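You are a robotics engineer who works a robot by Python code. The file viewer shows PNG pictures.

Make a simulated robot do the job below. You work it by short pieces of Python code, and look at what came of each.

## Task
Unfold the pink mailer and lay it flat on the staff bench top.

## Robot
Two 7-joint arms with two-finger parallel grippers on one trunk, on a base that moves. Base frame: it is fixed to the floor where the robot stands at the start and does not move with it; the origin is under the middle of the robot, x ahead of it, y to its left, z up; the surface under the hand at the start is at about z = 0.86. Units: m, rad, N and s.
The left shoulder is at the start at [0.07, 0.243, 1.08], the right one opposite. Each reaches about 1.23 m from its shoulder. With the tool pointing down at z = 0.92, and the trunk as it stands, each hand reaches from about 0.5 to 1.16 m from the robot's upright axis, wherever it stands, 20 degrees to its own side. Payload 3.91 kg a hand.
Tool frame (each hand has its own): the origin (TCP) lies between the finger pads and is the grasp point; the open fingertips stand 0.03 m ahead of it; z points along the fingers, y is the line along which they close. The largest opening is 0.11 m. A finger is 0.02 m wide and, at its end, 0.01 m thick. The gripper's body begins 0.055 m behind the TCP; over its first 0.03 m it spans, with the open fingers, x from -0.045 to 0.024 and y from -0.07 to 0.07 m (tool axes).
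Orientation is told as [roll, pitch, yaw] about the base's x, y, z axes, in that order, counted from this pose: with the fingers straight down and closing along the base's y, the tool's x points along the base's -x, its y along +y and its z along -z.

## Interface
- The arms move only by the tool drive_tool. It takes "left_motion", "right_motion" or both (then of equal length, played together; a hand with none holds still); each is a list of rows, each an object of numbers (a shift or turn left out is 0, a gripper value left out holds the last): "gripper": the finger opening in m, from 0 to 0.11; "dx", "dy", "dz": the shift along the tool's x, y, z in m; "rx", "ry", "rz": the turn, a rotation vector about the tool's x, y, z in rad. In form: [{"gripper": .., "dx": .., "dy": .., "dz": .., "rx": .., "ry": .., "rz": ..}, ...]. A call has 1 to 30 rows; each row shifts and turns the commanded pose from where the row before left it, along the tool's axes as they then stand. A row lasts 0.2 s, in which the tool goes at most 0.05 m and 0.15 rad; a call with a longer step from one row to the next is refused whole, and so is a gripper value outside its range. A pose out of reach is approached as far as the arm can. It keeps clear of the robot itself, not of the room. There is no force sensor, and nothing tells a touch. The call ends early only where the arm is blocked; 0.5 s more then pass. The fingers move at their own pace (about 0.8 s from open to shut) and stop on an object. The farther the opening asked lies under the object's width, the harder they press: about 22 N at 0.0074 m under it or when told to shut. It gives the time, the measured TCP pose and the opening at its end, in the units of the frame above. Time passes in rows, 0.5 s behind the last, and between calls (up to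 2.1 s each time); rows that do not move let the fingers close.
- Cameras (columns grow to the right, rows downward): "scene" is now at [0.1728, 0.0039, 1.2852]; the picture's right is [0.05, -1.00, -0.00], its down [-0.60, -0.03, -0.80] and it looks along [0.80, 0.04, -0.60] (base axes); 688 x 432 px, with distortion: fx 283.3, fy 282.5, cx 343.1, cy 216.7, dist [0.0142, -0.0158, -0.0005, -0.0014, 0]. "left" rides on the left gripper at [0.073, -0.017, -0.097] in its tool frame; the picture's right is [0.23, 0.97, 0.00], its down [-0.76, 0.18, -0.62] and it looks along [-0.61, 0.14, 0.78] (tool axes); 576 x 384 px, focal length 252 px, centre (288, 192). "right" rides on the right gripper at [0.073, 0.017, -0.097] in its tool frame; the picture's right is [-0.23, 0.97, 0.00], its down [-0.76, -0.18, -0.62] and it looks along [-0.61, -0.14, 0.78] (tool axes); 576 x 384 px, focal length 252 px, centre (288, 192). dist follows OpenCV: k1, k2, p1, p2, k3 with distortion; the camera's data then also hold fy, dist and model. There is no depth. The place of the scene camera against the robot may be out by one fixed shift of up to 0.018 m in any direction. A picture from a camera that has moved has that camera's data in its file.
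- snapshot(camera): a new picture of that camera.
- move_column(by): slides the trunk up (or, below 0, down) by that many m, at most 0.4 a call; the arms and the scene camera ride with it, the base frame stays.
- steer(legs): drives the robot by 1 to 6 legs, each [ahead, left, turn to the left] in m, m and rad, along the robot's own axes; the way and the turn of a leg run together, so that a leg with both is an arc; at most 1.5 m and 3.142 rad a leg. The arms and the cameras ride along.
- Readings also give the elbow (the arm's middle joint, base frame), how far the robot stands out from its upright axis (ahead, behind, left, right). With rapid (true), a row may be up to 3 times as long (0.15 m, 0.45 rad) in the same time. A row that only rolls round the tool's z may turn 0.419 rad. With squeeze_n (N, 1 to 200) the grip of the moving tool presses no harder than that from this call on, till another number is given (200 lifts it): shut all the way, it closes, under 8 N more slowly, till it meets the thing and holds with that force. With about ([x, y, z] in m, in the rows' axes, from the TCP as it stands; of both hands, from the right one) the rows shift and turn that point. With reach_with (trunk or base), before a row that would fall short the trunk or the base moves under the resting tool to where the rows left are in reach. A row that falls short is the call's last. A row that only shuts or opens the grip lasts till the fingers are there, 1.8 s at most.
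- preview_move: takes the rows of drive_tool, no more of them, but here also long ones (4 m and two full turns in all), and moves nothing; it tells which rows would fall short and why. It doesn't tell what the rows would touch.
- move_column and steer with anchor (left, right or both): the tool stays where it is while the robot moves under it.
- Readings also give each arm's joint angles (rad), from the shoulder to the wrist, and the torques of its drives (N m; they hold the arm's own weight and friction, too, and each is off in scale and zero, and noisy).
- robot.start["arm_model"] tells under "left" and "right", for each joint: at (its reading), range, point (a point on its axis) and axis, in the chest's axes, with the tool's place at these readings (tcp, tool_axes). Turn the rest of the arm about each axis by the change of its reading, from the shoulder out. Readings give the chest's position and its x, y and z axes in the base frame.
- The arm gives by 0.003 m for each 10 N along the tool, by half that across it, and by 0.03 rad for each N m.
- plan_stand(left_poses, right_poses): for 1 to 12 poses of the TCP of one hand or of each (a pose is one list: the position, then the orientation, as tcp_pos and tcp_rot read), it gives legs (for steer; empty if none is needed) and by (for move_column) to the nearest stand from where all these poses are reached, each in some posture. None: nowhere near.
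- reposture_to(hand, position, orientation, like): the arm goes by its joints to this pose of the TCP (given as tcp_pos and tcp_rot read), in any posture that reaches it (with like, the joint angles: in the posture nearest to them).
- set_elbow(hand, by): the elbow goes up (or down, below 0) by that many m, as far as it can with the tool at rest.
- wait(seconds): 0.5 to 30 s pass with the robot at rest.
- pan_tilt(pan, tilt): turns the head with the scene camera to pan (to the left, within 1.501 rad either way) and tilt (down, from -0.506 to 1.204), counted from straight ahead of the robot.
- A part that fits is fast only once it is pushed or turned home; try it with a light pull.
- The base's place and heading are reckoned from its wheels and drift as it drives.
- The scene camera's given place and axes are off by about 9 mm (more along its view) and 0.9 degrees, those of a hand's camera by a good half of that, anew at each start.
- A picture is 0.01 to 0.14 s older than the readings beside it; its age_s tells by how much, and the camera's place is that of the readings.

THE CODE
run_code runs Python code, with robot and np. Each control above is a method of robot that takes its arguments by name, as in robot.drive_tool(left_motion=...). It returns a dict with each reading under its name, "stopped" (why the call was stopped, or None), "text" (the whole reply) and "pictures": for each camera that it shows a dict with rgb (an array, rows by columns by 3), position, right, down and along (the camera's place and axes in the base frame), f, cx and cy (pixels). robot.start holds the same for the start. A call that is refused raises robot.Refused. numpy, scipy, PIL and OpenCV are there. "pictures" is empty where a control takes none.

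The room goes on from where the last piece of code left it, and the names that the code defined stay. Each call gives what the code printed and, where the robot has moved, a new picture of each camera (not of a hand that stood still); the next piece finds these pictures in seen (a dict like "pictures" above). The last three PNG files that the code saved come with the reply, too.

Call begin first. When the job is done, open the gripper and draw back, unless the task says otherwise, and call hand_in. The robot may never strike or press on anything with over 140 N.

Request:
begin()

```text
The code runs in /workdir/runs/start0.
t: 0.0
left_tcp_pos: [0.6552, 0.1864, 1.1154]
left_tcp_rot: [0.001, -0.001, 0.0]
left_width: 0.1102
left_joint angles: [1.552, 0.789, -1.072, 2.009, -1.372, 2.011, -1.881]
left_joint torques: [36.3, -4.8, 11.3, 0.25, -0.35, -0.24, -0.04]
left_elbow: [0.4734, 0.6025, 1.0912]
right_tcp_pos: [0.687, -0.4076, 1.118]
right_tcp_rot: [0.003, 0.002, 0.0]
right_width: 0.11
right_joint angles: [-0.421, 2.255, 0.508, 1.888, 2.155, -1.372, 0.576]
right_joint torques: [21.99, 20.21, 21.64, -7.14, 0.27, -0.14, 0.18]
right_elbow: [0.2441, -0.6528, 1.3937]
trunk travel left (down, up): [-0.525, 0.415]
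robot x, y, heading: [-0.0007, 0.0015, 0.001]
stands out: [0.747, 0.27, 0.695, 0.752]
chest position: [0.0091, -0.0011, 1.0799]
chest axes: [[1.0, 0.0, -0.0084], [0.0, 1.0, 0.001], [0.0084, -0.001, 1.0]]
head pan, tilt: [0.045, 0.635]
at 0 s; pictures: scene, right, left
```

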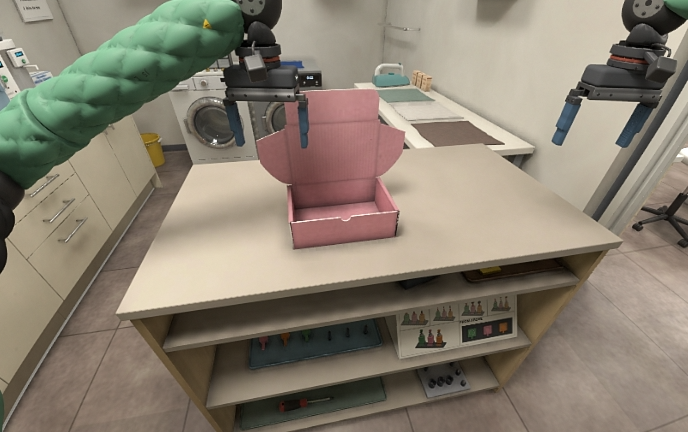

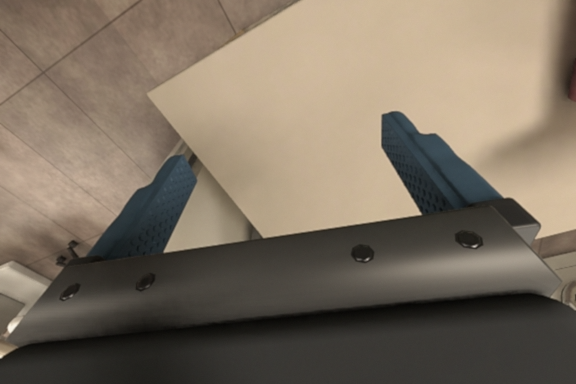

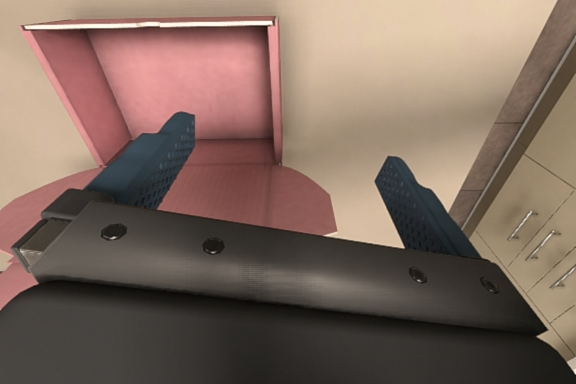

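```python
from PIL import Image
import cv2, json
print(robot.start.keys())
P=robot.start['pictures']
for k,v in P.items():
    print(k,{a:(b if a!='rgb' else b.shape) for a,b in v.items()})
def crop(p,box,s=4,name='c.png'):
    im=Image.fromarray(p['rgb'] if isinstance(p,dict) else p).crop(box)
    im=im.resize((int(im.width*s),int(im.height*s)),Image.BICUBIC); im.save(name); return im
crop(P['scene'],(240,70,430,260),5,'a.png')
crop(P['left'],(0,0,360,260),3,'b.png')
print(robot.start['arm_model'])
```

```text
dict_keys(['stopped', 'text', 't', 'left_tcp_pos', 'left_tcp_rot', 'left_width', 'left_joint angles', 'left_joint torques', 'left_elbow', 'right_tcp_pos', 'right_tcp_rot', 'right_width', 'right_joint angles', 'right_joint torques', 'right_elbow', 'trunk travel left (down, up)', 'robot x, y, heading', 'stands out', 'chest position', 'chest axes', 'head pan, tilt', 'pictures', 'arm_model'])
scene {'position': array([0.1728, 0.0039, 1.2852]), 'right': array([ 0.0457, -0.999 , -0.0013]), 'down': array([-0.5991, -0.0263, -0.8003]), 'along': array([ 0.7994,  0.0374, -0.5996]), 'f': 283.3, 'cx': 343.1, 'cy': 216.7, 'fy': 282.5, 'dist': array([ 0.0142, -0.0158, -0.0005, -0.0014,  0.    ]), 'model': 'radial', 'age_s': 0.065, 'rgb': (432, 688, 3)}
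right {'position': array([ 0.6146, -0.3918,  1.2154]), 'right': array([0.2281, 0.9737, 0.0013]), 'down': array([ 0.7616, -0.1792,  0.6228]), 'along': array([ 0.6067, -0.141 , -0.7824]), 'f': 251.7, 'cx': 288.0, 'cy': 192.0, 'age_s': 0.074, 'rgb': (384, 576, 3)}
left {'position': array([0.5829, 0.1703, 1.2123]), 'right': array([-2.269e-01,  9.739e-01,  8.000e-04]), 'down': array([0.7616, 0.1769, 0.6235]), 'along': array([ 0.607 ,  0.1421, -0.7819]), 'f': 251.7, 'cx': 288.0, 'cy': 192.0, 'age_s': 0.077, 'rgb': (384, 576, 3)}
{'left': {'at': [1.5509, 0.78889, -1.07111, 2.0094, -1.37218, 2.01149, -1.88129], 'range': [[-1.15192, 2.96706], [-0.40143, 2.56563], [-2.56563, 2.56563], [0.03491, 2.51327], [-2.86234, 2.86234], [-2.00713, 2.00713], [-3.00197, 3.00197]], 'point': [[0.0609, 0.1569, 0.0011], [0.0609, 0.2435, 0.001], [0.1752, 0.3586, -0.0004], [0.4652, 0.6043, 0.0138], [0.5419, 0.4809, 0.0899], [0.6334, 0.1887, 0.2364], [0.6343, 0.1886, 0.1814]], 'axis': [[0.0, -1.0, 0.001], [0.0115, 0.001, 0.9999], [-0.7046, -0.7096, 0.0088], [0.3298, -0.3385, -0.8813], [-0.2696, 0.8609, -0.4315], [0.952, 0.3057, 0.015], [-0.016, 0.0007, 0.9999]], 'slides': [False, False, False, False, False, False, False], 'tcp': [0.6364, 0.1885, 0.0464], 'tool_axes': [[-0.9999, -0.0001, -0.016], [-0.0001, 1.0, -0.0007], [0.016, -0.0007, -0.9999]]}, 'right': {'at': [-0.41975, 2.25479, 0.50824, 1.88914, 2.15478, -1.37148, 0.57613], 'range': [[-1.15192, 2.96706], [-0.40143, 2.56563], [-2.56563, 2.56563], [0.03491, 2.51327], [-2.86234, 2.86234], [-2.00713, 2.00713], [-3.00197, 3.00197]], 'point': [[0.0609, -0.1548, 0.0014], [0.0609, -0.2415, 0.0015], [0.1019, -0.3671, 0.0956], [0.2328, -0.6489, 0.315], [0.3845, -0.5873, 0.3058], [0.6645, -0.4059, 0.2429], [0.6654, -0.4059, 0.1879]], 'axis': [[0.0, -1.0, 0.001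], [-0.9166, 0.0004, 0.3999], [0.2527, -0.7745, 0.5799], [-0.1752, 0.5528, 0.8147], [0.8247, 0.5344, -0.1853], [0.5453, -0.8382, 0.0092], [0.016, -0.0006, -0.9999]], 'slides': [False, False, False, False, False, False, False], 'tcp': [0.6675, -0.406, 0.0529], 'tool_axes': [[-0.9999, -0.0006, -0.016], [-0.0006, 1.0, -0.0007], [0.016, -0.0006, -0.9999]]}}
at 0 s; pictures: a.png, b.png
```

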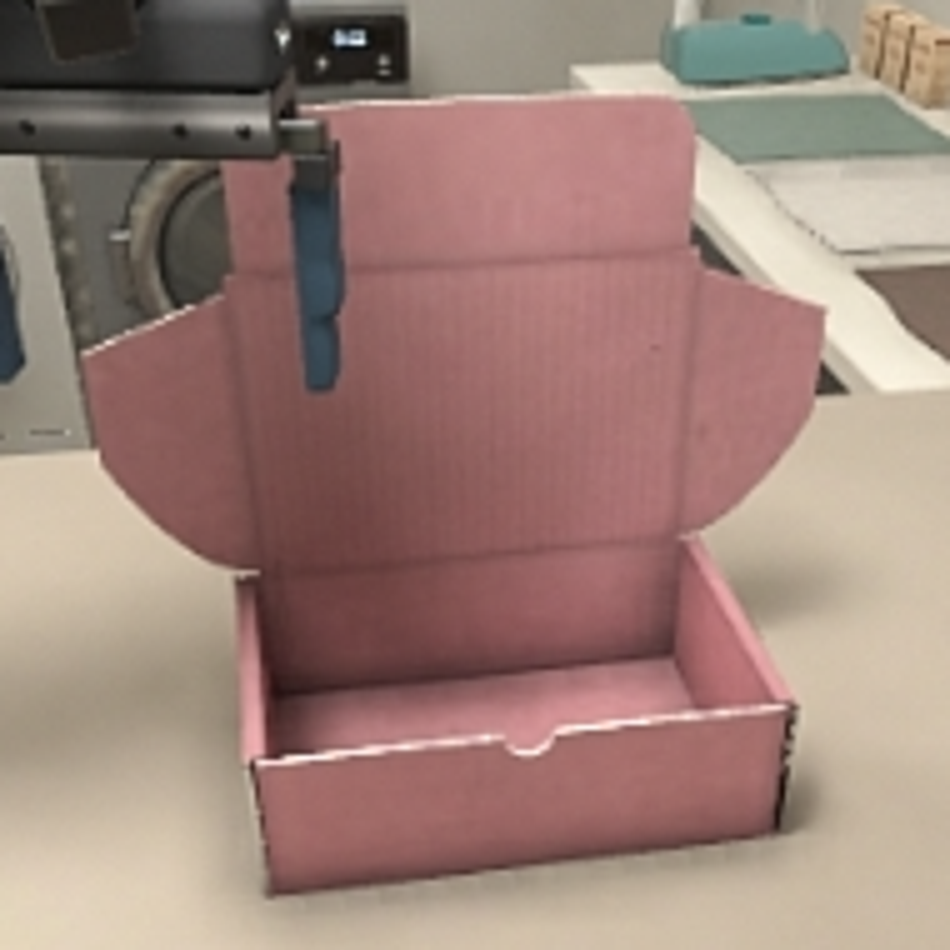

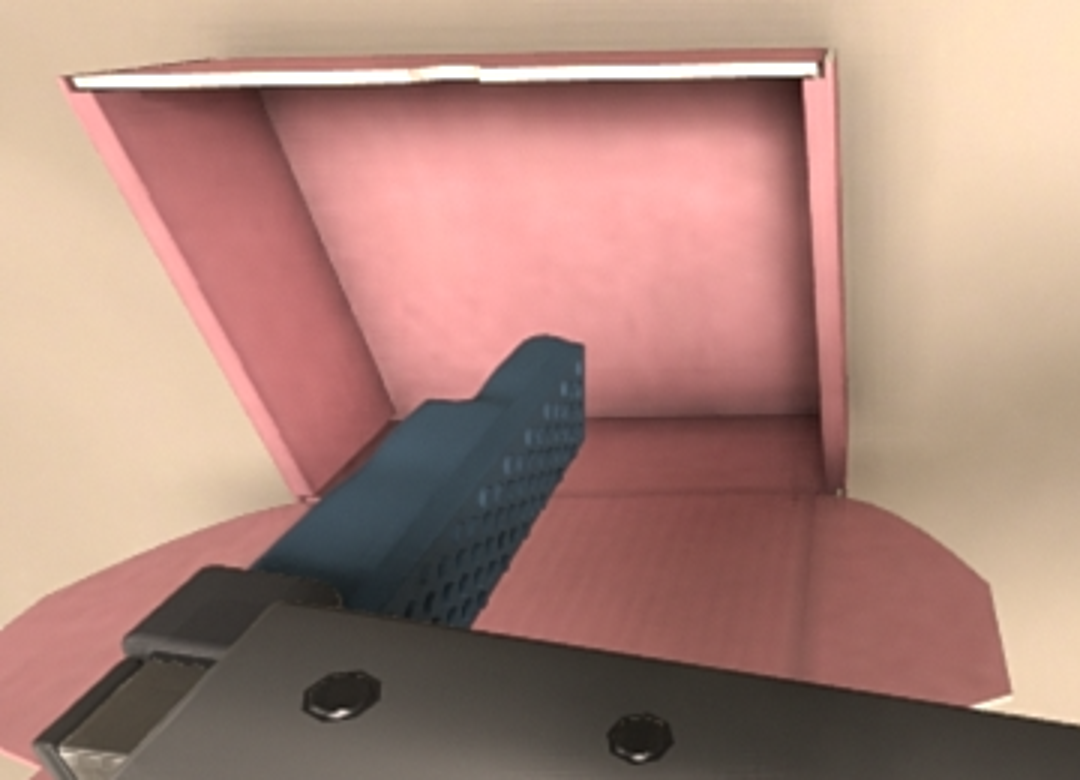

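```python
from scipy.spatial.transform import Rotation as Rot
np.set_printoptions(precision=4,suppress=True,linewidth=150)
def Kd(p):
    return np.array([[p['f'],0,p['cx']],[0,p.get('fy',p['f']),p['cy']],[0,0,1.]]), np.array(p.get('dist',np.zeros(5)),float)
def ray(p,uv):
    K,d=Kd(p)
    x=cv2.undistortPoints(np.array([[uv]],float),K,d)[0,0]
    v=x[0]*np.array(p['right'])+x[1]*np.array(p['down'])+np.array(p['along'])
    return np.array(p['position']),v/np.linalg.norm(v)
def onz(p,uv,z):
    o,v=ray(p,uv); return o+v*(z-o[2])/v[2]
def proj(p,X):
    X=np.atleast_2d(X)-p['position']; K,d=Kd(p)
    C=np.stack([X@p['right'],X@p['down'],X@p['along']],1)
    return cv2.projectPoints(C,np.zeros(3),np.zeros(3),K,d)[0][:,0]
def tri(*obs):
    A=np.zeros((3,3));b=np.zeros(3);rs=[]
    for p,uv in obs:
        o,v=ray(p,uv);M=np.eye(3)-np.outer(v,v);A+=M;b+=M@o;rs.append((o,M))
    X=np.linalg.solve(A,b)
    return X,[round(float(np.linalg.norm(M@(X-o))),4) for o,M in rs]
S=P['scene'];L=P['left'];Rr=P['right']
s=lambda u,v:(240+u/5-.5,70+v/5-.5)
l=lambda u,v:(u/3-.5,v/3-.5)
for n,a,b in [('FLtop',(252,760),(832,55)),('FRtop',(795,704),(62,78)),('BLtop',(238,575),(845,495)),('BRtop',(698,538),(300,497)),('BRfloor',(674,655),(395,420)),('notch',(530,752),(447,70)),('wingL',(85,355),(1010,695)),('wingL2',(102,462),(990,585))]:
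    print(n,tri((S,s(*a)),(L,l(*b))))
for n,a in [('FLb',(270,893)),('FRb',(780,832))]: print(n,onz(S,s(*a),0.86))
for uv in [(117,314),(622,241),(481,144),(192,165)]: print(uv,onz(S,uv,0.86))
print(tri((S,(622,241)),(Rr,(148,93))))
```

```text
FLtop (array([0.6088, 0.1479, 0.9378]), [0.018, 0.018])
FRtop (array([ 0.6713, -0.0858,  0.9237]), [0.0097, 0.0097])
BLtop (array([0.7657, 0.186 , 0.9294]), [0.0175, 0.0175])
BRtop (array([ 0.8376, -0.0547,  0.9121]), [0.0095, 0.0095])
BRfloor (array([ 0.83  , -0.0445,  0.8422]), [0.0108, 0.0108])
notch (array([0.6425, 0.031 , 0.9164]), [0.0119, 0.0119])
wingL (array([0.7351, 0.2301, 1.0596]), [0.0185, 0.0185])
wingL2 (array([0.7377, 0.2324, 1.0076]), [0.0179, 0.0179])
FLb [0.6206 0.1331 0.86  ]
FRb [ 0.6714 -0.0931  0.86  ]
(117, 314) [0.4441 0.4039 0.86  ]
(622, 241) [ 0.6755 -0.6011  0.86  ]
(481, 144) [ 1.2235 -0.4719  0.86  ]
(192, 165) [1.0023 0.5407 0.86  ]
(array([ 0.6774, -0.6041,  0.8583]), [0.0004, 0.0004])
at 0 s; pictures: none, as the robot has not moved
```

```python
R0=np.diag([-1.,1,-1])
def rpy2R(r): return Rot.from_euler('xyz',r).as_matrix()@R0
def R2rpy(R): return Rot.from_matrix(R@R0).as_euler('xyz')
st=dict(robot.start)
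def meas(h): return np.array(st[h+'_tcp_pos']),rpy2R(st[h+'_tcp_rot'])
cmd={h:meas(h) for h in('left','right')}
def upd(r):
    global st
    st.update({k:v for k,v in r.items() if k not in('pictures',)})
    return r
def rows_to(p0,Ra,p1,Rb,n):
    rv=Rot.from_matrix(Ra.T@Rb).as_rotvec()/n; dR=Rot.from_rotvec(rv).as_matrix()
    out=[];R=Ra.copy();d=(p1-p0)/n
    for i in range(n):
        t=R.T@d
        out.append(dict(dx=float(t[0]),dy=float(t[1]),dz=float(t[2]),rx=float(rv[0]),ry=float(rv[1]),rz=float(rv[2])));R=R@dR
    return out
def nsteps(p0,Ra,p1,Rb,step,rstep):
    return max(1,int(np.ceil(np.linalg.norm(p1-p0)/step-1e-9)),int(np.ceil(Rot.from_matrix(Ra.T@Rb).magnitude()/rstep-1e-9)))
def path_rows(h,wps,step=0.04,rstep=0.12,start=None):
    p,R=start if start is not None else cmd[h]; rows=[]
    for w in wps:
        p1=np.array(w[0],float) if w[0] is not None else p; R1=w[1] if len(w)>1 and w[1] is not None else R
        rr=rows_to(p,R,p1,R1,nsteps(p,R,p1,R1,step,rstep))
        if len(w)>2 and w[2] is not None:
            for x in rr: x['gripper']=float(w[2])
        rows+=rr;p,R=p1,R1
    return rows,(p,R)
def apply_rows(pR,rows):
    p,R=pR[0].copy(),pR[1].copy()
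    for x in rows:
        p=p+R@np.array([x.get('dx',0),x.get('dy',0),x.get('dz',0)]);R=R@Rot.from_rotvec([x.get('rx',0),x.get('ry',0),x.get('rz',0)]).as_matrix()
    return p,R
def report(h):
    p,R=meas(h);e=p-cmd[h][0]
    print(h,'t',st['t'],'pos',p,'err mm',np.round(e*1000,1),'rot err',round(Rot.from_matrix(R@cmd[h][1].T).magnitude(),3),'w',st[h+'_width'],'q',st[h+'_joint angles'])
def go(h,wps,step=0.04,rstep=0.12,quiet=False,**kw):
    rows,end=path_rows(h,wps,step,rstep)
    for i in range(0,len(rows),30):
        r=upd(robot.drive_tool(**{h+'_motion':rows[i:i+30]},**kw))
        cmd[h]=apply_rows(cmd[h],rows[i:i+30])
        if r['stopped']:
            print('STOPPED',r['stopped'],r['text']);report(h);cmd[h]=meas(h);return r
    if not quiet: report(h)
    return r
def prev(h,wps):
    rows,end=path_rows(h,wps,0.3,0.6)
    r=robot.preview_move(**{h+'_motion':rows});print(r['text']);return r
def Ry(yaw,pitch=0,roll=0): return rpy2R(np.radians([roll,pitch,yaw]))
views=[dict(P['left'],hand='left',tcp=meas('left')),dict(P['right'],hand='right',tcp=meas('right'))]
def snap(c):
    r=robot.snapshot(camera=c);p=r['pictures'][c]
    if c!='scene':
        p=dict(p,hand=c,tcp=meas(c));views.append(p)
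    return p
prev('left',[((0.62,0.10,1.06),Ry(-60))])
prev('right',[((0.70,-0.17,1.10),Ry(90))])
```

```text
every row is in reach
every row is in reach
at 0 s; pictures: scene
```

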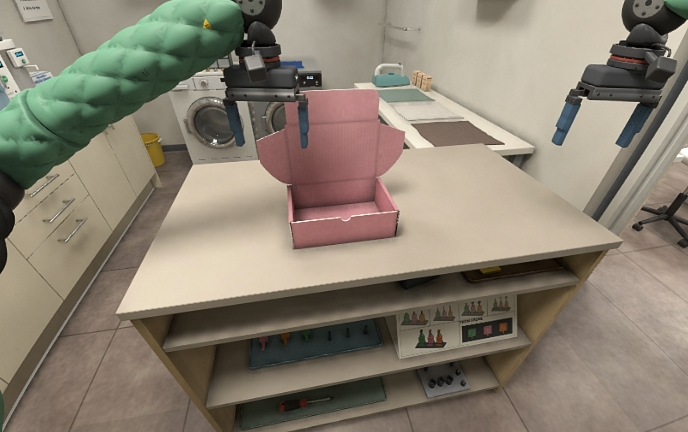

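```python
r=go('left',[((0.62,0.12,1.10),Ry(0)),((0.63,0.04,1.04),Ry(-60))])
v=snap('left');crop(v,(0,0,576,384),2,'a.png')
```

```text
left t 3.3 pos [0.6296 0.0407 1.0401] err mm [-0.4  0.7  0.1] rot err 0.005 w 0.1102 q [1.688, 0.618, -1.391, 2.051, -1.374, 1.744, -2.731]
at 3 s; pictures: scene, left, a.png
```

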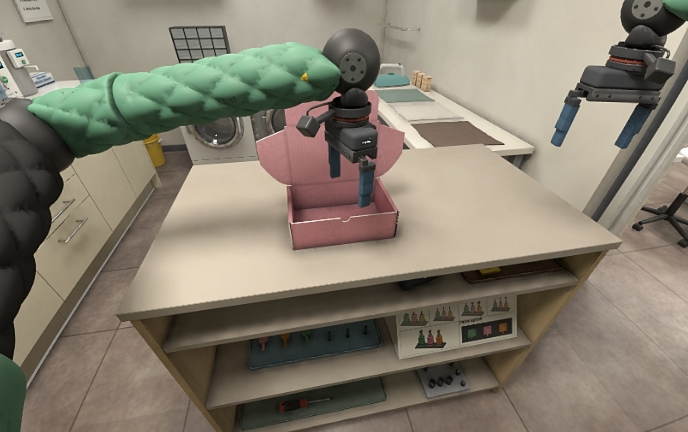

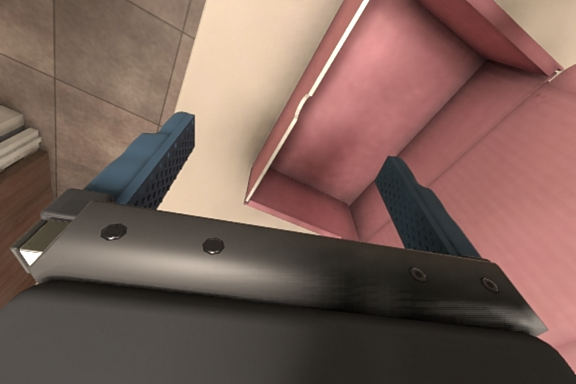

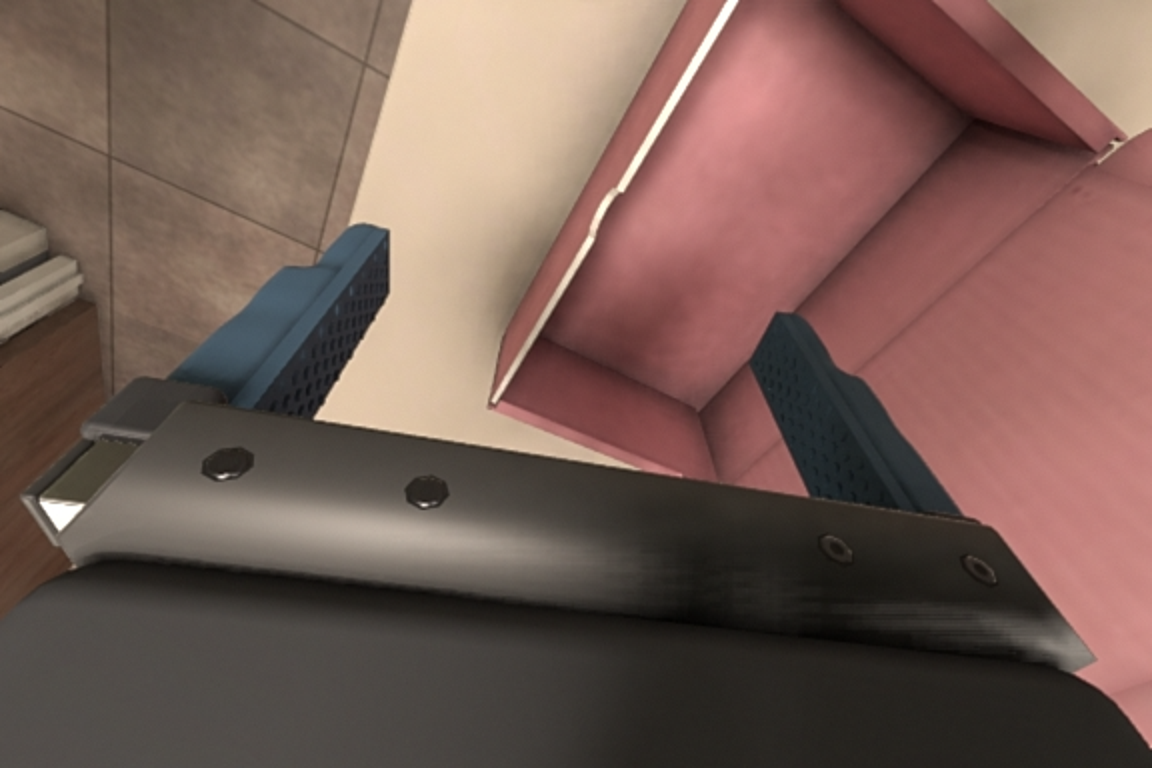

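```python
r=go('left',[((0.68,0.01,1.0),Ry(-70,-20))])
v=snap('left');crop(v,(0,0,576,384),2,'a.png')
r=go('left',[((0.66,0.06,1.10),Ry(-30,0))])
v=snap('left');crop(v,(0,0,576,384),2,'b.png')
r=go('left',[((0.62,0.06,1.10),Ry(13,-20))])
v=snap('left');crop(v,(0,0,576,384),2,'c.png')
```

```text
left t 4.7 pos [0.6781 0.0107 0.9985] err mm [-1.9  0.7 -1.5] rot err 0.002 w 0.1102 q [1.538, 0.663, -1.33, 2.042, -1.559, 1.431, -2.983]
left t 6.6 pos [0.6579 0.0604 1.1011] err mm [-2.1  0.4  1.1] rot err 0.005 w 0.1102 q [1.778, 0.635, -1.398, 1.965, -1.307, 1.768, -2.295]
left t 8.4 pos [0.6177 0.0606 1.0994] err mm [-2.3  0.6 -0.6] rot err 0.003 w 0.1102 q [1.88, 0.656, -1.475, 2.175, -1.562, 1.726, -1.407]
at 8 s; pictures: scene, left, a.png, b.png, c.png
```

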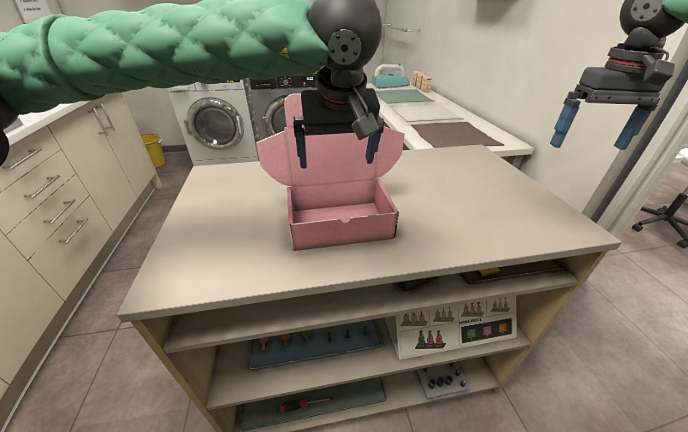

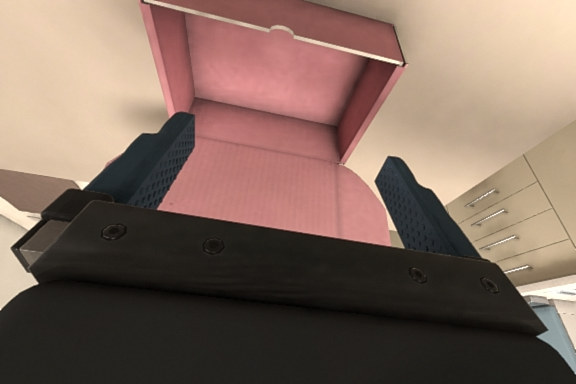

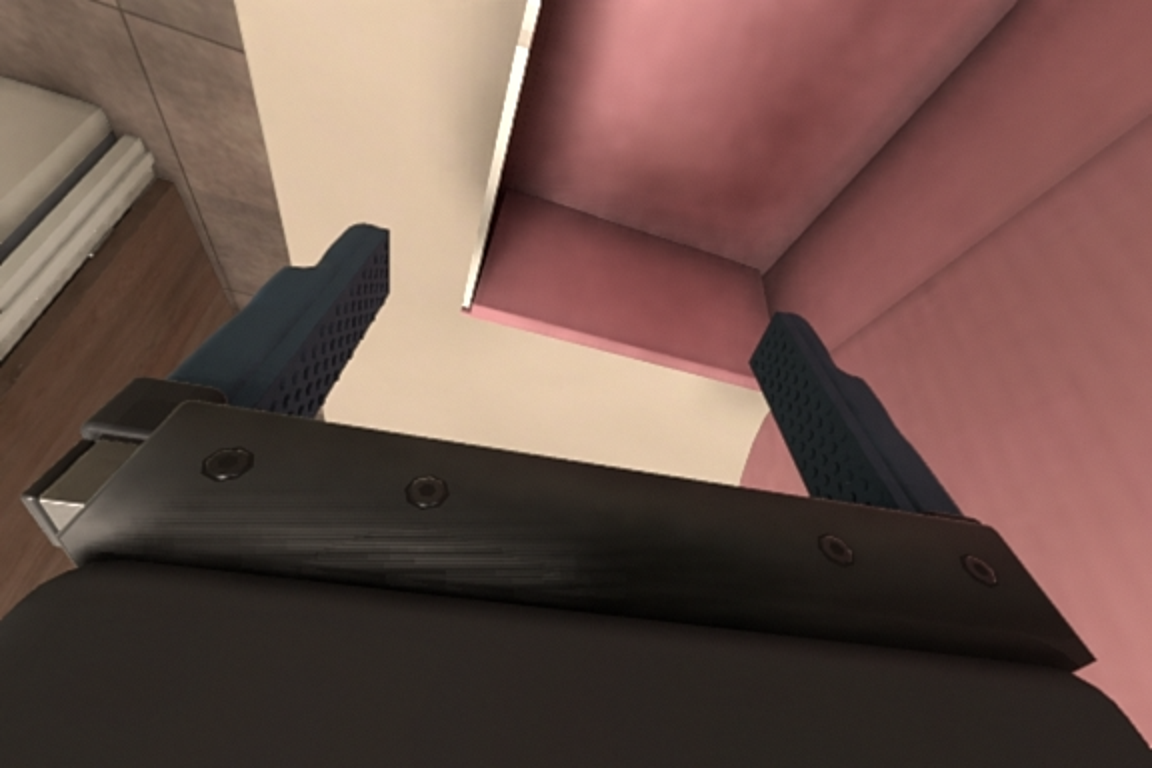

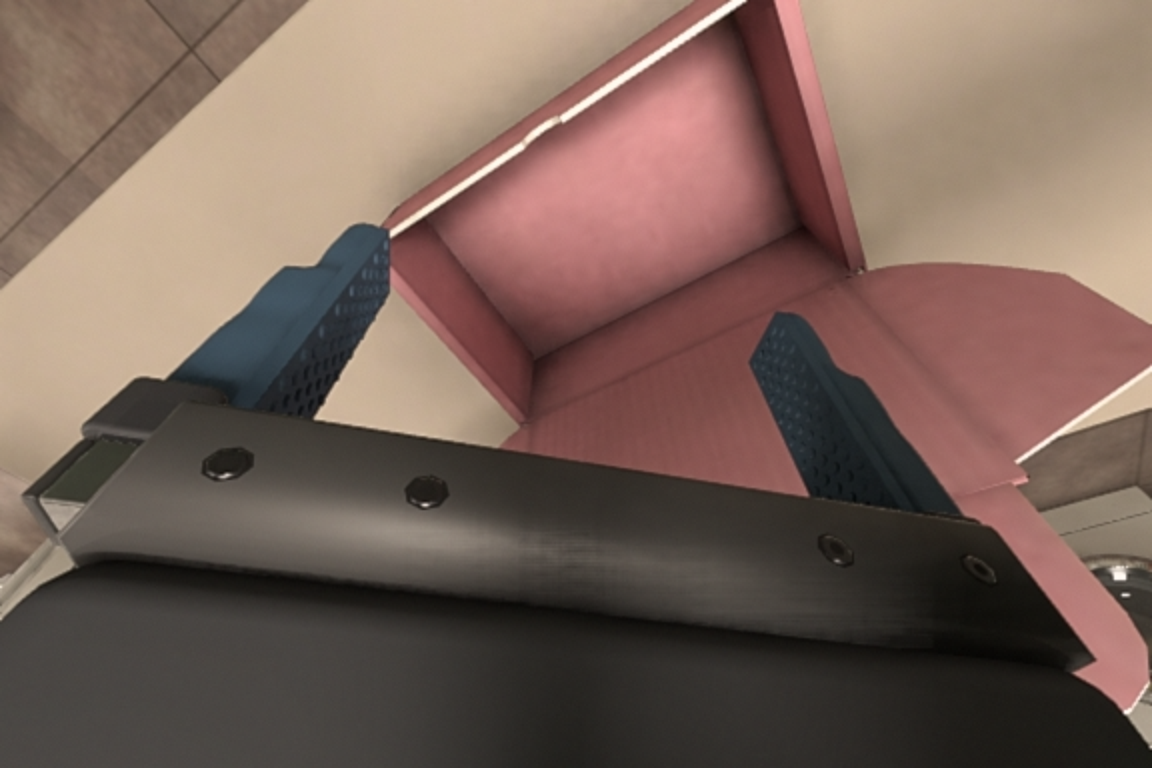

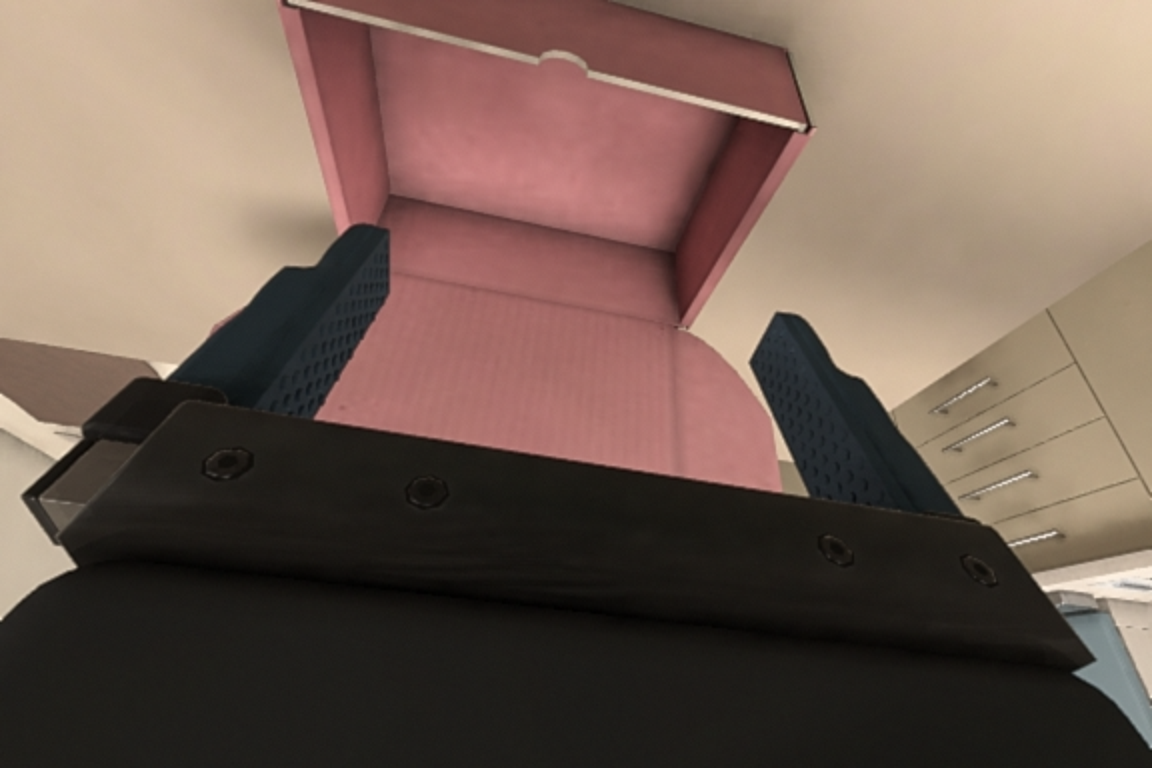

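```python
r=go('left',[((0.58,0.33,1.10),Ry(13,0))])
r=go('right',[((0.66,-0.20,1.10),Ry(13,0)),((0.63,0.0,1.10),Ry(13,-10))])
v=snap('right');crop(v,(0,0,576,384),2,'a.png')
r=go('right',[((0.67,0.06,1.02),Ry(80,-15))])
v=snap('right');crop(v,(0,0,576,384),2,'b.png')
r=go('right',[((0.66,-0.04,1.08),Ry(60,-5)),((0.69,-0.10,1.08),Ry(80,-15))])
v=snap('right');crop(v,(0,0,576,384),2,'c.png')
```

```text
left t 10.8 pos [0.5775 0.3313 1.0989] err mm [-2.5  1.3 -1.1] rot err 0.004 w 0.1102 q [1.834, 1.18, -1.417, 2.182, -1.258, 1.833, -1.868]
right t 14.7 pos [ 0.6264 -0.011   1.0993] err mm [ -3.6 -11.   -0.7] rot err 0.007 w 0.11 q [-1.143, 2.552, 1.517, 2.065, 1.803, -1.513, 1.243]
right t 15.7 pos [0.6402 0.005  1.077 ] err mm [-29.8 -55.   57. ] rot err 0.822 w 0.11 q [-1.148, 2.555, 1.475, 2.054, 1.794, -1.398, 0.881]
right t 17.7 pos [ 0.5405 -0.1197  1.148 ] err mm [-149.5  -19.7   68. ] rot err 0.818 w 0.11 q [-0.845, 2.293, 1.353, 2.264, 2.011, -1.388, 0.789]
at 18 s; pictures: scene, right, left, a.png, b.png, c.png
```

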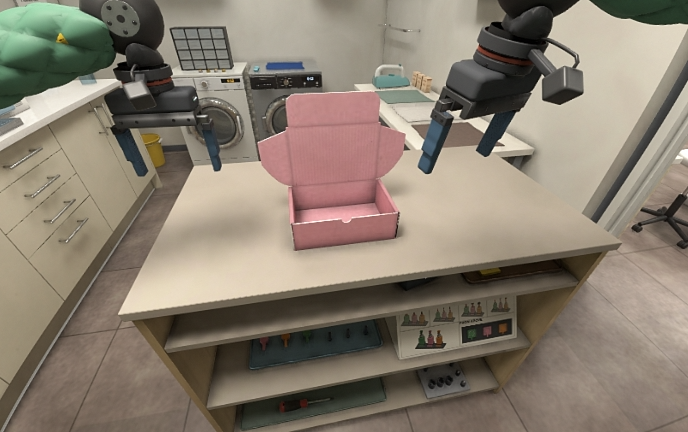

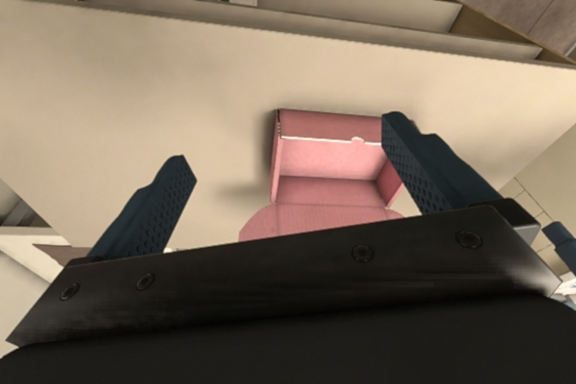

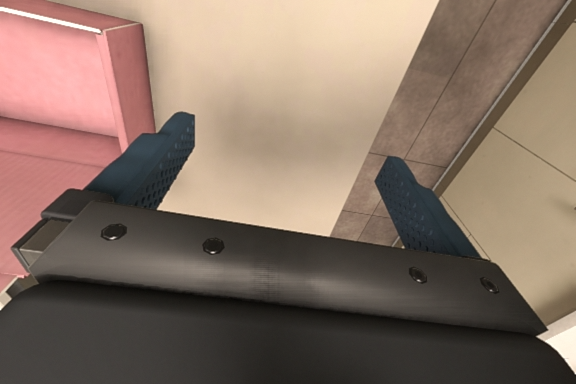

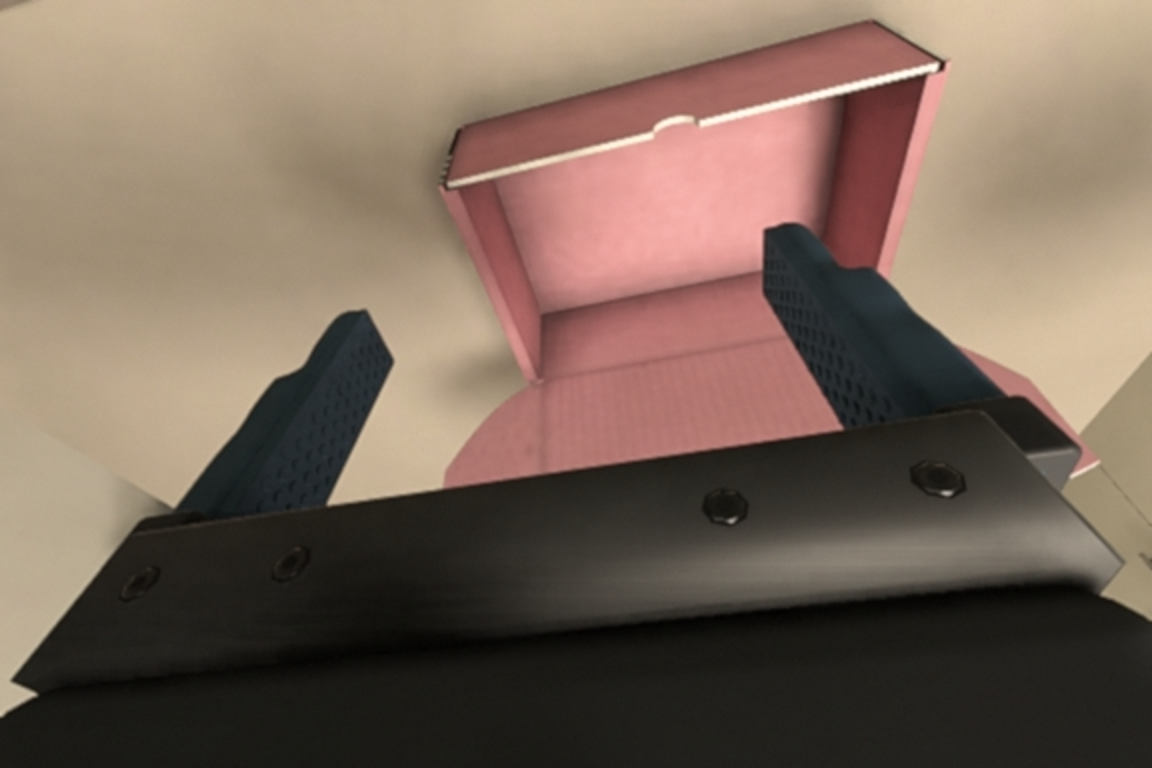

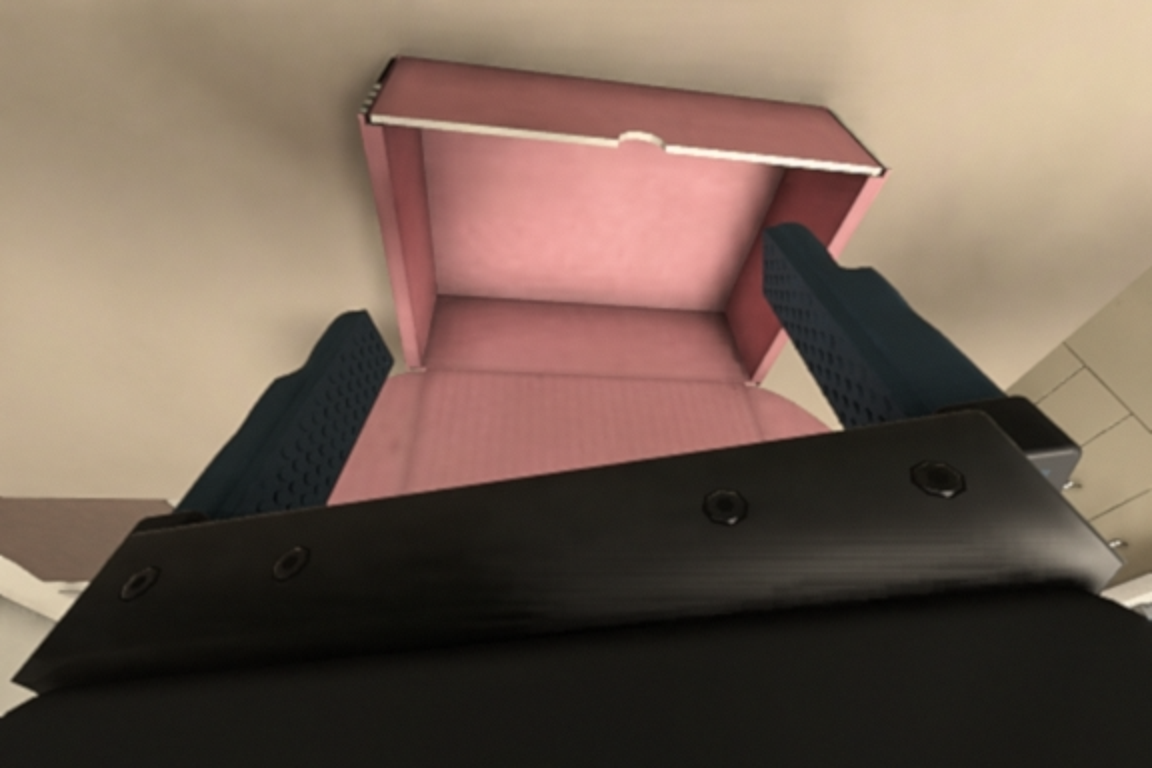

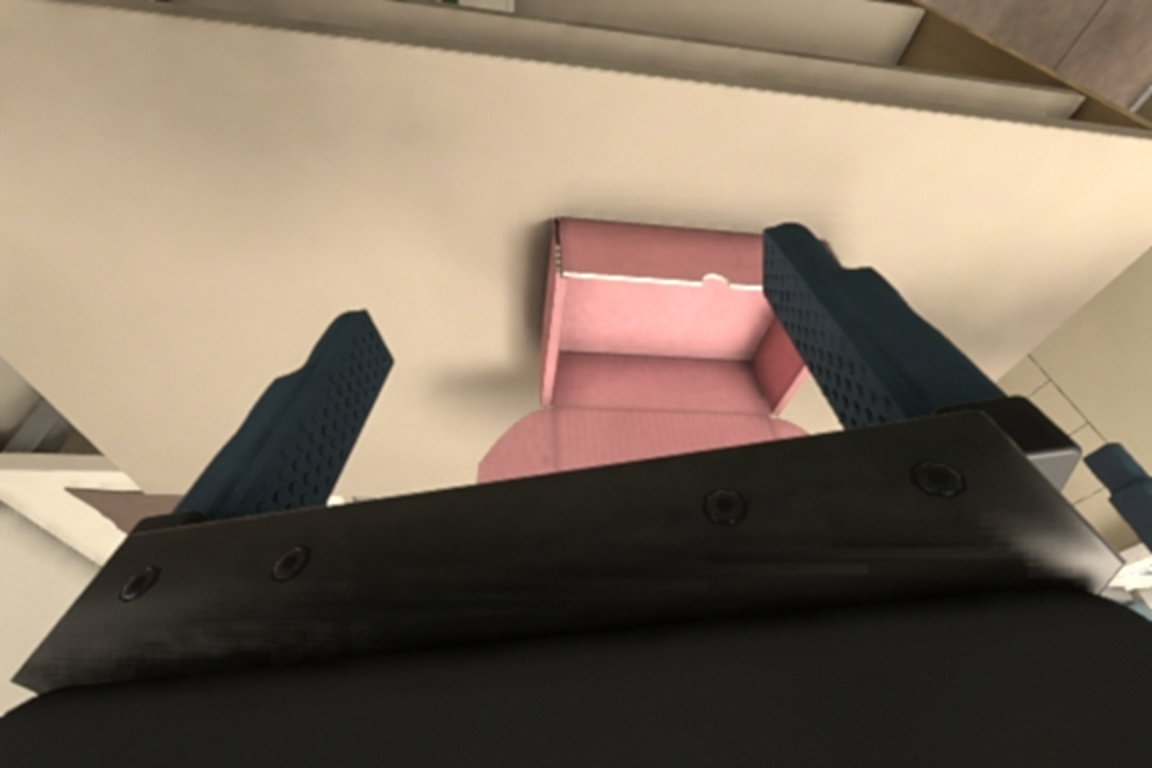

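```python
print(r['text'])
AM=robot.start['arm_model']
def chest():
    return np.array(st['chest position']),np.array(st['chest axes']).T
def fk(h,q,ch=None,pts=False):
    m=AM[h];T=np.eye(4);Ps=[];As=[]
    for i in range(7):
        a=np.array(m['axis'][i]);a=a/np.linalg.norm(a);p=np.array(m['point'][i])
        Ps.append(T[:3,:3]@p+T[:3,3]);As.append(T[:3,:3]@a)
        Ri=Rot.from_rotvec(a*(q[i]-m['at'][i])).as_matrix();Ti=np.eye(4);Ti[:3,:3]=Ri;Ti[:3,3]=p-Ri@p;T=T@Ti
    p=T[:3,:3]@np.array(m['tcp'])+T[:3,3];R=T[:3,:3]@np.array(m['tool_axes']).T
    c,C=ch if ch is not None else chest()
    if pts: return c+C@p,C@R,c+np.array(Ps)@C.T,np.array(As)@C.T
    return c+C@p,C@R
for h in('left','right'):
    p,R=fk(h,st[h+'_joint angles']);print(h,p,meas(h)[0],R2rpy(R),st[h+'_tcp_rot'])
ql=np.array(st['left_joint angles'])
import itertools
pl,Rl,Pl,_=fk('left',ql,pts=True)
Mi=np.diag([1,-1,1.])
best=[]
for sg in itertools.product([1,-1],repeat=7):
    p,R,Pp,_=fk('right',ql*sg,pts=True)
    best.append((np.linalg.norm(Pp-Pl@Mi)+np.linalg.norm(p-Mi@pl)+np.linalg.norm(R-Mi@Rl@Mi),sg))
print(sorted(best)[:3])
```

```text
t: 17.7
left_tcp_pos: [0.5757, 0.3317, 1.0991]
left_tcp_rot: [0.001, 0.001, 0.224]
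left_width: 0.1102
left_joint angles: [1.836, 1.18, -1.415, 2.18, -1.257, 1.833, -1.868]
left_joint torques: [24.21, -12.37, 10.33, -1.44, -0.52, -0.37, -0.1]
left_elbow: [0.2993, 0.7277, 1.1522]
right_tcp_pos: [0.5405, -0.1197, 1.148]
right_tcp_rot: [0.014, -0.198, 0.578]
right_width: 0.11
right_joint angles: [-0.845, 2.293, 1.353, 2.264, 2.011, -1.388, 0.789]
right_joint torques: [23.11, 9.82, 19.33, -6.28, 0.15, 0.25, 0.02]
right_elbow: [0.3625, -0.6247, 1.3333]
right joints allow a turn about the tool's z of: [2.443, -3.84]
trunk travel left (down, up): [-0.53, 0.41]
robot x, y, heading: [-0.0007, 0.0015, 0.001]
stands out: [0.638, 0.27, 0.815, 0.709]
chest position: [0.0085, 0.0015, 1.0827]
chest axes: [[1.0, 0.0002, -0.0071], [-0.0002, 1.0, -0.0007], [0.0071, 0.0007, 1.0]]
head pan, tilt: [0.045, 0.635]
left [0.569  0.3333 1.1042] [0.5757 0.3317 1.0991] [-0.0026 -0.0084  0.2245] [0.001, 0.001, 0.224]
right [ 0.5317 -0.1178  1.1525] [ 0.5405 -0.1197  1.148 ] [ 0.0088 -0.2036  0.5781] [0.014, -0.198, 0.578]
[(np.float64(0.02518769511331581), (1, 1, 1, 1, 1, 1, 1)), (np.float64(1.1715119819833237), (1, 1, -1, -1, -1, 1, 1)), (np.float64(1.4558893697255444), (1, 1, 1, 1, -1, -1, -1))]
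at 18 s; pictures: none, as the robot has not moved
```

```python
from scipy.optimize import least_squares
obs=[]
def add(vi,sc,d):
    for k,uv in d.items(): obs.append((vi,k,np.array(uv,float)/sc))
add(0,3,dict(FWL=(820,68),FWR=(75,82),BRf=(395,420),NR=(410,76),NL=(482,74)))
add(2,2,dict(FWR=(495,403),BRf=(700,410),BLf=(973,120),NR=(592,235),NL=(622,190),FRb=(503,335)))
add(3,2,dict(FWR=(467,308),BRf=(762,271),NR=(523,47)))
add(4,2,dict(BRf=(534,360),BLf=(803,226),NR=(523,147),NL=(561,119)))
add(5,2,dict(FWR=(288,2),FWL=(806,128),BRf=(389,195),BLf=(675,252),NR=(540,62),NL=(588,74),FLb=(786,47)))
add(6,2,dict(FWR=(447,185),FWL=(940,66),NR=(653,135),NL=(698,124),BRf=(541,314),FRb=(460,128),FLb=(872,19)))
add(7,2,dict(FWR=(371,119),FWL=(881,172),NR=(618,143),NL=(665,149),BRf=(437,294),BLf=(724,312),FRb=(396,57),FLb=(826,106)))
add(8,2,dict(FWR=(563,273),NR=(703,283),NL=(728,285),BRf=(559,351),BLf=(752,360),FRb=(558,217)))
add(1,1,dict(T_FR=(148,93)))
SV=dict(S,hand='scene');views.append(SV);si=len(views)-1
for k,uv in dict(FWL=(258,764),FWR=(787,708),BRf=(674,655),FLb=(270,893),FRb=(780,832),NL=(503,738),NR=(556,733)).items(): obs.append((si,k,np.array([240+uv[0]/5,70+uv[1]/5])))
obs.append((si,'T_FR',np.array([622.5,241.5])))
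names=sorted({o[1] for o in obs})
def corr(p,c):
    C=np.stack([p['right'],p['down'],p['along']],1);C2=C@Rot.from_rotvec(c[3:]).as_matrix()
    return dict(p,position=p['position']+C@c[:3],right=C2[:,0],down=C2[:,1],along=C2[:,2])
X0=np.array([tri(*[(views[v],uv) for v,k,uv in obs if k==n])[0] for n in names])
cams=['left','right','scene']
def res(x):
    cc={c:x[6*i:6*i+6] for i,c in enumerate(cams)};X=x[18:].reshape(-1,3);out=[]
    for v,k,uv in obs:
        out+=list((proj(corr(views[v],cc[views[v]['hand']]),X[names.index(k)])[0]-uv)/0.8)
    for c in cams:
        out+=list(cc[c][:3]/(0.004 if c!='scene' else 0.012))+list(cc[c][3:]/(0.007 if c!='scene' else 0.012))
    return np.array(out)
sol=least_squares(res,np.r_[np.zeros(18),X0.ravel()],loss='soft_l1')
CC={c:sol.x[6*i:6*i+6] for i,c in enumerate(cams)};print(CC)
for n,X in zip(names,sol.x[18:].reshape(-1,3)):print(n,X)
rr=res(sol.x)[:2*len(obs)].reshape(-1,2)*.8
for o,e in zip(obs,rr):
    if np.linalg.norm(e)>1.5: print(o[0],o[1],e)
print(np.sqrt((rr**2).mean()))
```

```text
{'left': array([-0.0032,  0.006 , -0.0038,  0.0065, -0.0041,  0.009 ]), 'right': array([ 0.0071,  0.0065, -0.0002,  0.0021, -0.0003, -0.01  ]), 'scene': array([-0.0255, -0.0024, -0.0236,  0.0003, -0.004 , -0.0139])}
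BLf [0.7545 0.1873 0.8707]
BRf [ 0.8054 -0.024   0.8707]
FLb [0.607  0.1594 0.8665]
FRb [ 0.6609 -0.0674  0.8717]
FWL [0.6091 0.1597 0.9391]
FWR [ 0.6631 -0.0646  0.94  ]
NL [0.6338 0.0577 0.9387]
NR [0.6384 0.0367 0.9397]
T_FR [ 0.684  -0.5999  0.8639]
3 BRf [0.461  1.8062]
5 FWR [ 0.1377 -1.8081]
8 BRf [-4.195  -0.3968]
0.6611416516047417
at 18 s; pictures: none, as the robot has not moved
```

```python
def cal(p,c=None): return corr(p,CC[c or p['hand']])
for vi,uvs in [(2,[(389,229),(389,292),(778,313),(750,362)]),(6,[(366,311),(394,362),(764,231),(764,292)])]:
    v=views[vi];p,R=v['tcp']
    for vv in (v,cal(v)):
        out=[]
        for uv,y in zip(uvs,[-.055,-.055,.055,.055]):
            o,d=ray(vv,np.array(uv)/2);o=R.T@(o-p);d=R.T@d;out.append(o+d*(y-o[1])/d[1])
        print(np.array(out))
def ik(h,p,R,q0,ch=None,w=0.02):
    rg=np.array(AM[h]['range']);q0=np.clip(q0,rg[:,0]+.03,rg[:,1]-.03)
    def f(q):
        pp,RR=fk(h,q,ch)
        return np.r_[(pp+np.array([.007,0,-.005])-p)*10,Rot.from_matrix(RR@R.T).as_rotvec()*2,(q-q0)*w]
    s=least_squares(f,q0,bounds=(rg[:,0]+.02,rg[:,1]-.02));return s.x,np.linalg.norm(s.fun[:6])
q,e=ik('right',np.array([0.66,-0.33,1.12]),Ry(13),np.array([1.6,1.0,-1.3,2.0,-1.3,1.8,-2.0]));print(q,e)
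```

```text
[[ 0.0101 -0.055   0.0362]
 [-0.0099 -0.055   0.0365]
 [ 0.0153  0.055   0.0254]
 [-0.0025  0.055   0.0257]]
[[ 0.0134 -0.055   0.0191]
 [-0.0046 -0.055   0.0189]
 [ 0.01    0.055   0.0242]
 [-0.0087  0.055   0.025 ]]
[[ 0.0173 -0.055   0.0225]
 [-0.0001 -0.055   0.0222]
 [ 0.0089  0.055   0.0376]
 [-0.0103  0.055   0.0376]]
[[ 0.0065 -0.055   0.0273]
 [-0.0124 -0.055   0.0273]
 [ 0.0124  0.055   0.014 ]
 [-0.0037  0.055   0.0136]]
[ 1.6849  1.0569 -1.247   1.9787 -1.3378  1.932  -2.3942] 8.898940635470047e-05
at 18 s; pictures: none, as the robot has not moved
```

```python
def go(h,wps,step=0.04,rstep=0.12,quiet=False,tol=0.012,**kw):
    rows,end=path_rows(h,wps,step,rstep)
    for i in range(0,len(rows),30):
        r=upd(robot.drive_tool(**{h+'_motion':rows[i:i+30]},**kw))
        cmd[h]=apply_rows(cmd[h],rows[i:i+30])
        p,R=meas(h)
        if r['stopped'] or np.linalg.norm(p-cmd[h][0])>tol or Rot.from_matrix(R@cmd[h][1].T).magnitude()>0.08:
            print('STOPPED',r['stopped'],r['text']);report(h);cmd[h]=meas(h);raise RuntimeError('short')
    if not quiet: report(h)
    return r
cmd['right']=meas('right');cmd['left']=meas('left')
r=go('right',[((0.62,-0.36,1.14),Ry(13))])
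r=upd(robot.reposture_to(hand='right',position=[0.66,-0.36,1.14],orientation=list(R2rpy(Ry(13))),like=[float(x) for x in q]));print(r['text']);cmd['right']=meas('right')
fobs=[(2,(389,229),1,-1),(2,(389,292),-1,-1),(2,(778,313),1,1),(2,(750,362),-1,1),(6,(366,311),1,-1),(6,(394,362),-1,-1),(6,(764,231),1,1),(6,(764,292),-1,1)]
obs=[o for o in obs if not(o[0]==8 and o[1]=='BRf')]
def res2(x):
    out=list(res(x[:-2]));w,zt=x[-2:]
    for vi,uv,sx,sy in fobs:
        v=views[vi];p,R=v['tcp'];c=x[6*cams.index(v['hand']):][:6]
        out+=list((proj(corr(v,c),p+R@np.array([sx*w,sy*.055,zt]))[0]-np.array(uv)/2)/0.8)
    return np.array(out+[(w-.0095)/.001,(zt-.029)/.001])
sol=least_squares(res2,np.r_[sol.x[:18+3*len(names)],.0095,.029],loss='soft_l1')
CC={c:sol.x[6*i:6*i+6] for i,c in enumerate(cams)};print(CC,sol.x[-2:])
for n,X in zip(names,sol.x[18:-2].reshape(-1,3)):print(n,X)
rr=res2(sol.x);print(np.sqrt((rr[:2*len(obs)]**2).mean())*.8,rr[-18:])
```

```text
right t 19.5 pos [ 0.6204 -0.3615  1.1396] err mm [ 0.4 -1.5 -0.4] rot err 0.008 w 0.11 q [-0.759, 2.018, 1.114, 2.042, 1.991, -1.674, 0.637]
t: 30.9
left_tcp_pos: [0.5777, 0.3309, 1.0988]
left_tcp_rot: [0.001, 0.001, 0.223]
left_width: 0.1102
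left_joint angles: [1.826, 1.182, -1.407, 2.183, -1.26, 1.834, -1.866]
left_joint torques: [25.17, -12.94, 10.54, -1.93, -0.43, -0.29, 0.0]
left_elbow: [0.3014, 0.7303, 1.1512]
right_tcp_pos: [0.6595, -0.3609, 1.1402]
right_tcp_rot: [0.001, -0.002, 0.224]
right_width: 0.11
right_joint angles: [1.831, 1.107, -1.391, 1.96, -1.3, 1.895, -2.454]
right_joint torques: [25.12, -6.55, 23.08, -3.02, 0.34, -0.22, 0.1]
right_elbow: [0.3355, -0.7099, 1.1656]
trunk travel left (down, up): [-0.53, 0.41]
robot x, y, heading: [-0.0007, 0.0015, 0.001]
stands out: [0.724, 0.27, 0.814, 0.798]
chest position: [0.0084, -0.0002, 1.0854]
chest axes: [[1.0, 0.0, -0.0077], [0.0, 1.0, 0.0], [0.0077, 0.0, 1.0]]
head pan, tilt: [0.045, 0.635]
{'left': array([-0.0019,  0.0078, -0.0024,  0.0123, -0.0088,  0.0049]), 'right': array([ 0.0031,  0.0055,  0.0005, -0.0009,  0.0085, -0.0046]), 'scene': array([-0.0244, -0.0031, -0.0217, -0.0003, -0.0046, -0.0133])} [0.0091 0.0242]
BLf [0.7517 0.1845 0.8748]
BRf [ 0.8057 -0.0249  0.8698]
FLb [0.6074 0.1585 0.8673]
FRb [ 0.661  -0.0674  0.8725]
FWL [0.61   0.1594 0.9387]
FWR [ 0.6636 -0.0653  0.9401]
NL [0.6345 0.0571 0.9384]
NR [0.6393 0.0358 0.9396]
T_FR [ 0.6844 -0.599   0.8635]
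0.6502545110426631 [ 1.4549  1.4841  1.4273  0.251  -0.6386 -0.2683  0.1534  0.1763 -0.377   0.1795 -0.2626  0.1304 -0.1392 -1.2921 -0.541  -0.1075 -0.3691 -4.7915]
at 31 s; pictures: scene, right
```

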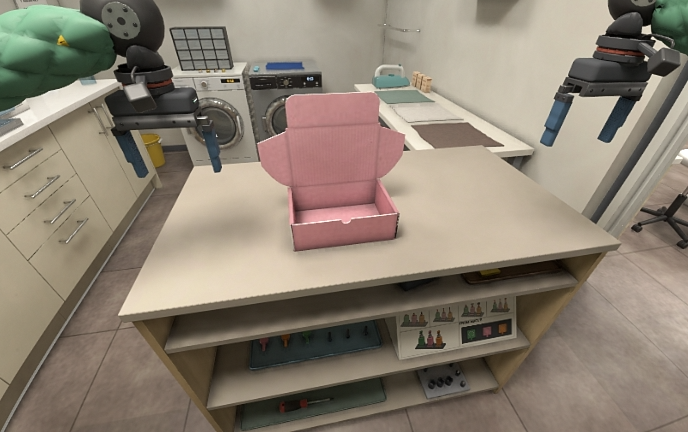

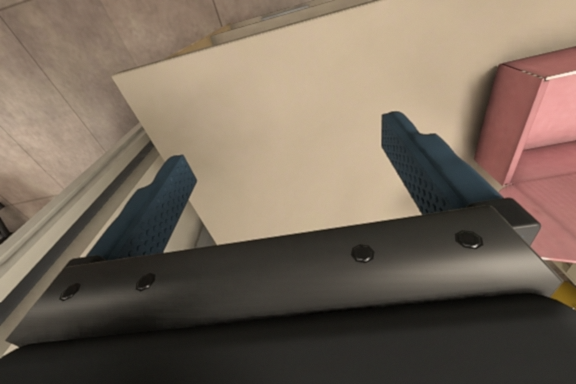

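```python
yaw0=13.4
BO=np.array([0.6368,0.047,0.0])   # front wall centre
def Bax():
    a=np.radians(yaw0);return np.array([np.cos(a),np.sin(a),0]),np.array([-np.sin(a),np.cos(a),0])
def B(u,v,z):
    U,V=Bax();return BO+U*u+V*v+np.array([0,0,z])
def iB(X):
    U,V=Bax();X=np.array(X)-BO;return np.array([X@U,X@V,X[2]])
def RB(yaw=0,pitch=0,roll=0): return Ry(yaw0+yaw,pitch,roll)
r=go('right',[(B(-0.03,-0.2,1.05),RB(0,-15)),(B(-0.03,-0.125,0.955),RB(0,-30))])
v=snap('right');crop(v,(120,0,480,240),3,'a.png')
r=go('right',[(B(0.03,-0.125,0.99),RB(0,0))])
v=snap('right');crop(v,(120,0,480,240),3,'b.png')
```

```text
right t 34.0 pos [ 0.636  -0.081   0.9546] err mm [-0.6  0.5 -0.4] rot err 0.008 w 0.11 q [1.623, 0.787, -1.52, 2.311, -1.99, 1.471, -1.833]
right t 35.6 pos [ 0.6944 -0.0673  0.9885] err mm [-0.6  0.3 -1.5] rot err 0.006 w 0.11 q [1.677, 0.646, -1.487, 1.944, -1.44, 1.674, -2.07]
at 36 s; pictures: scene, right, a.png, b.png
```

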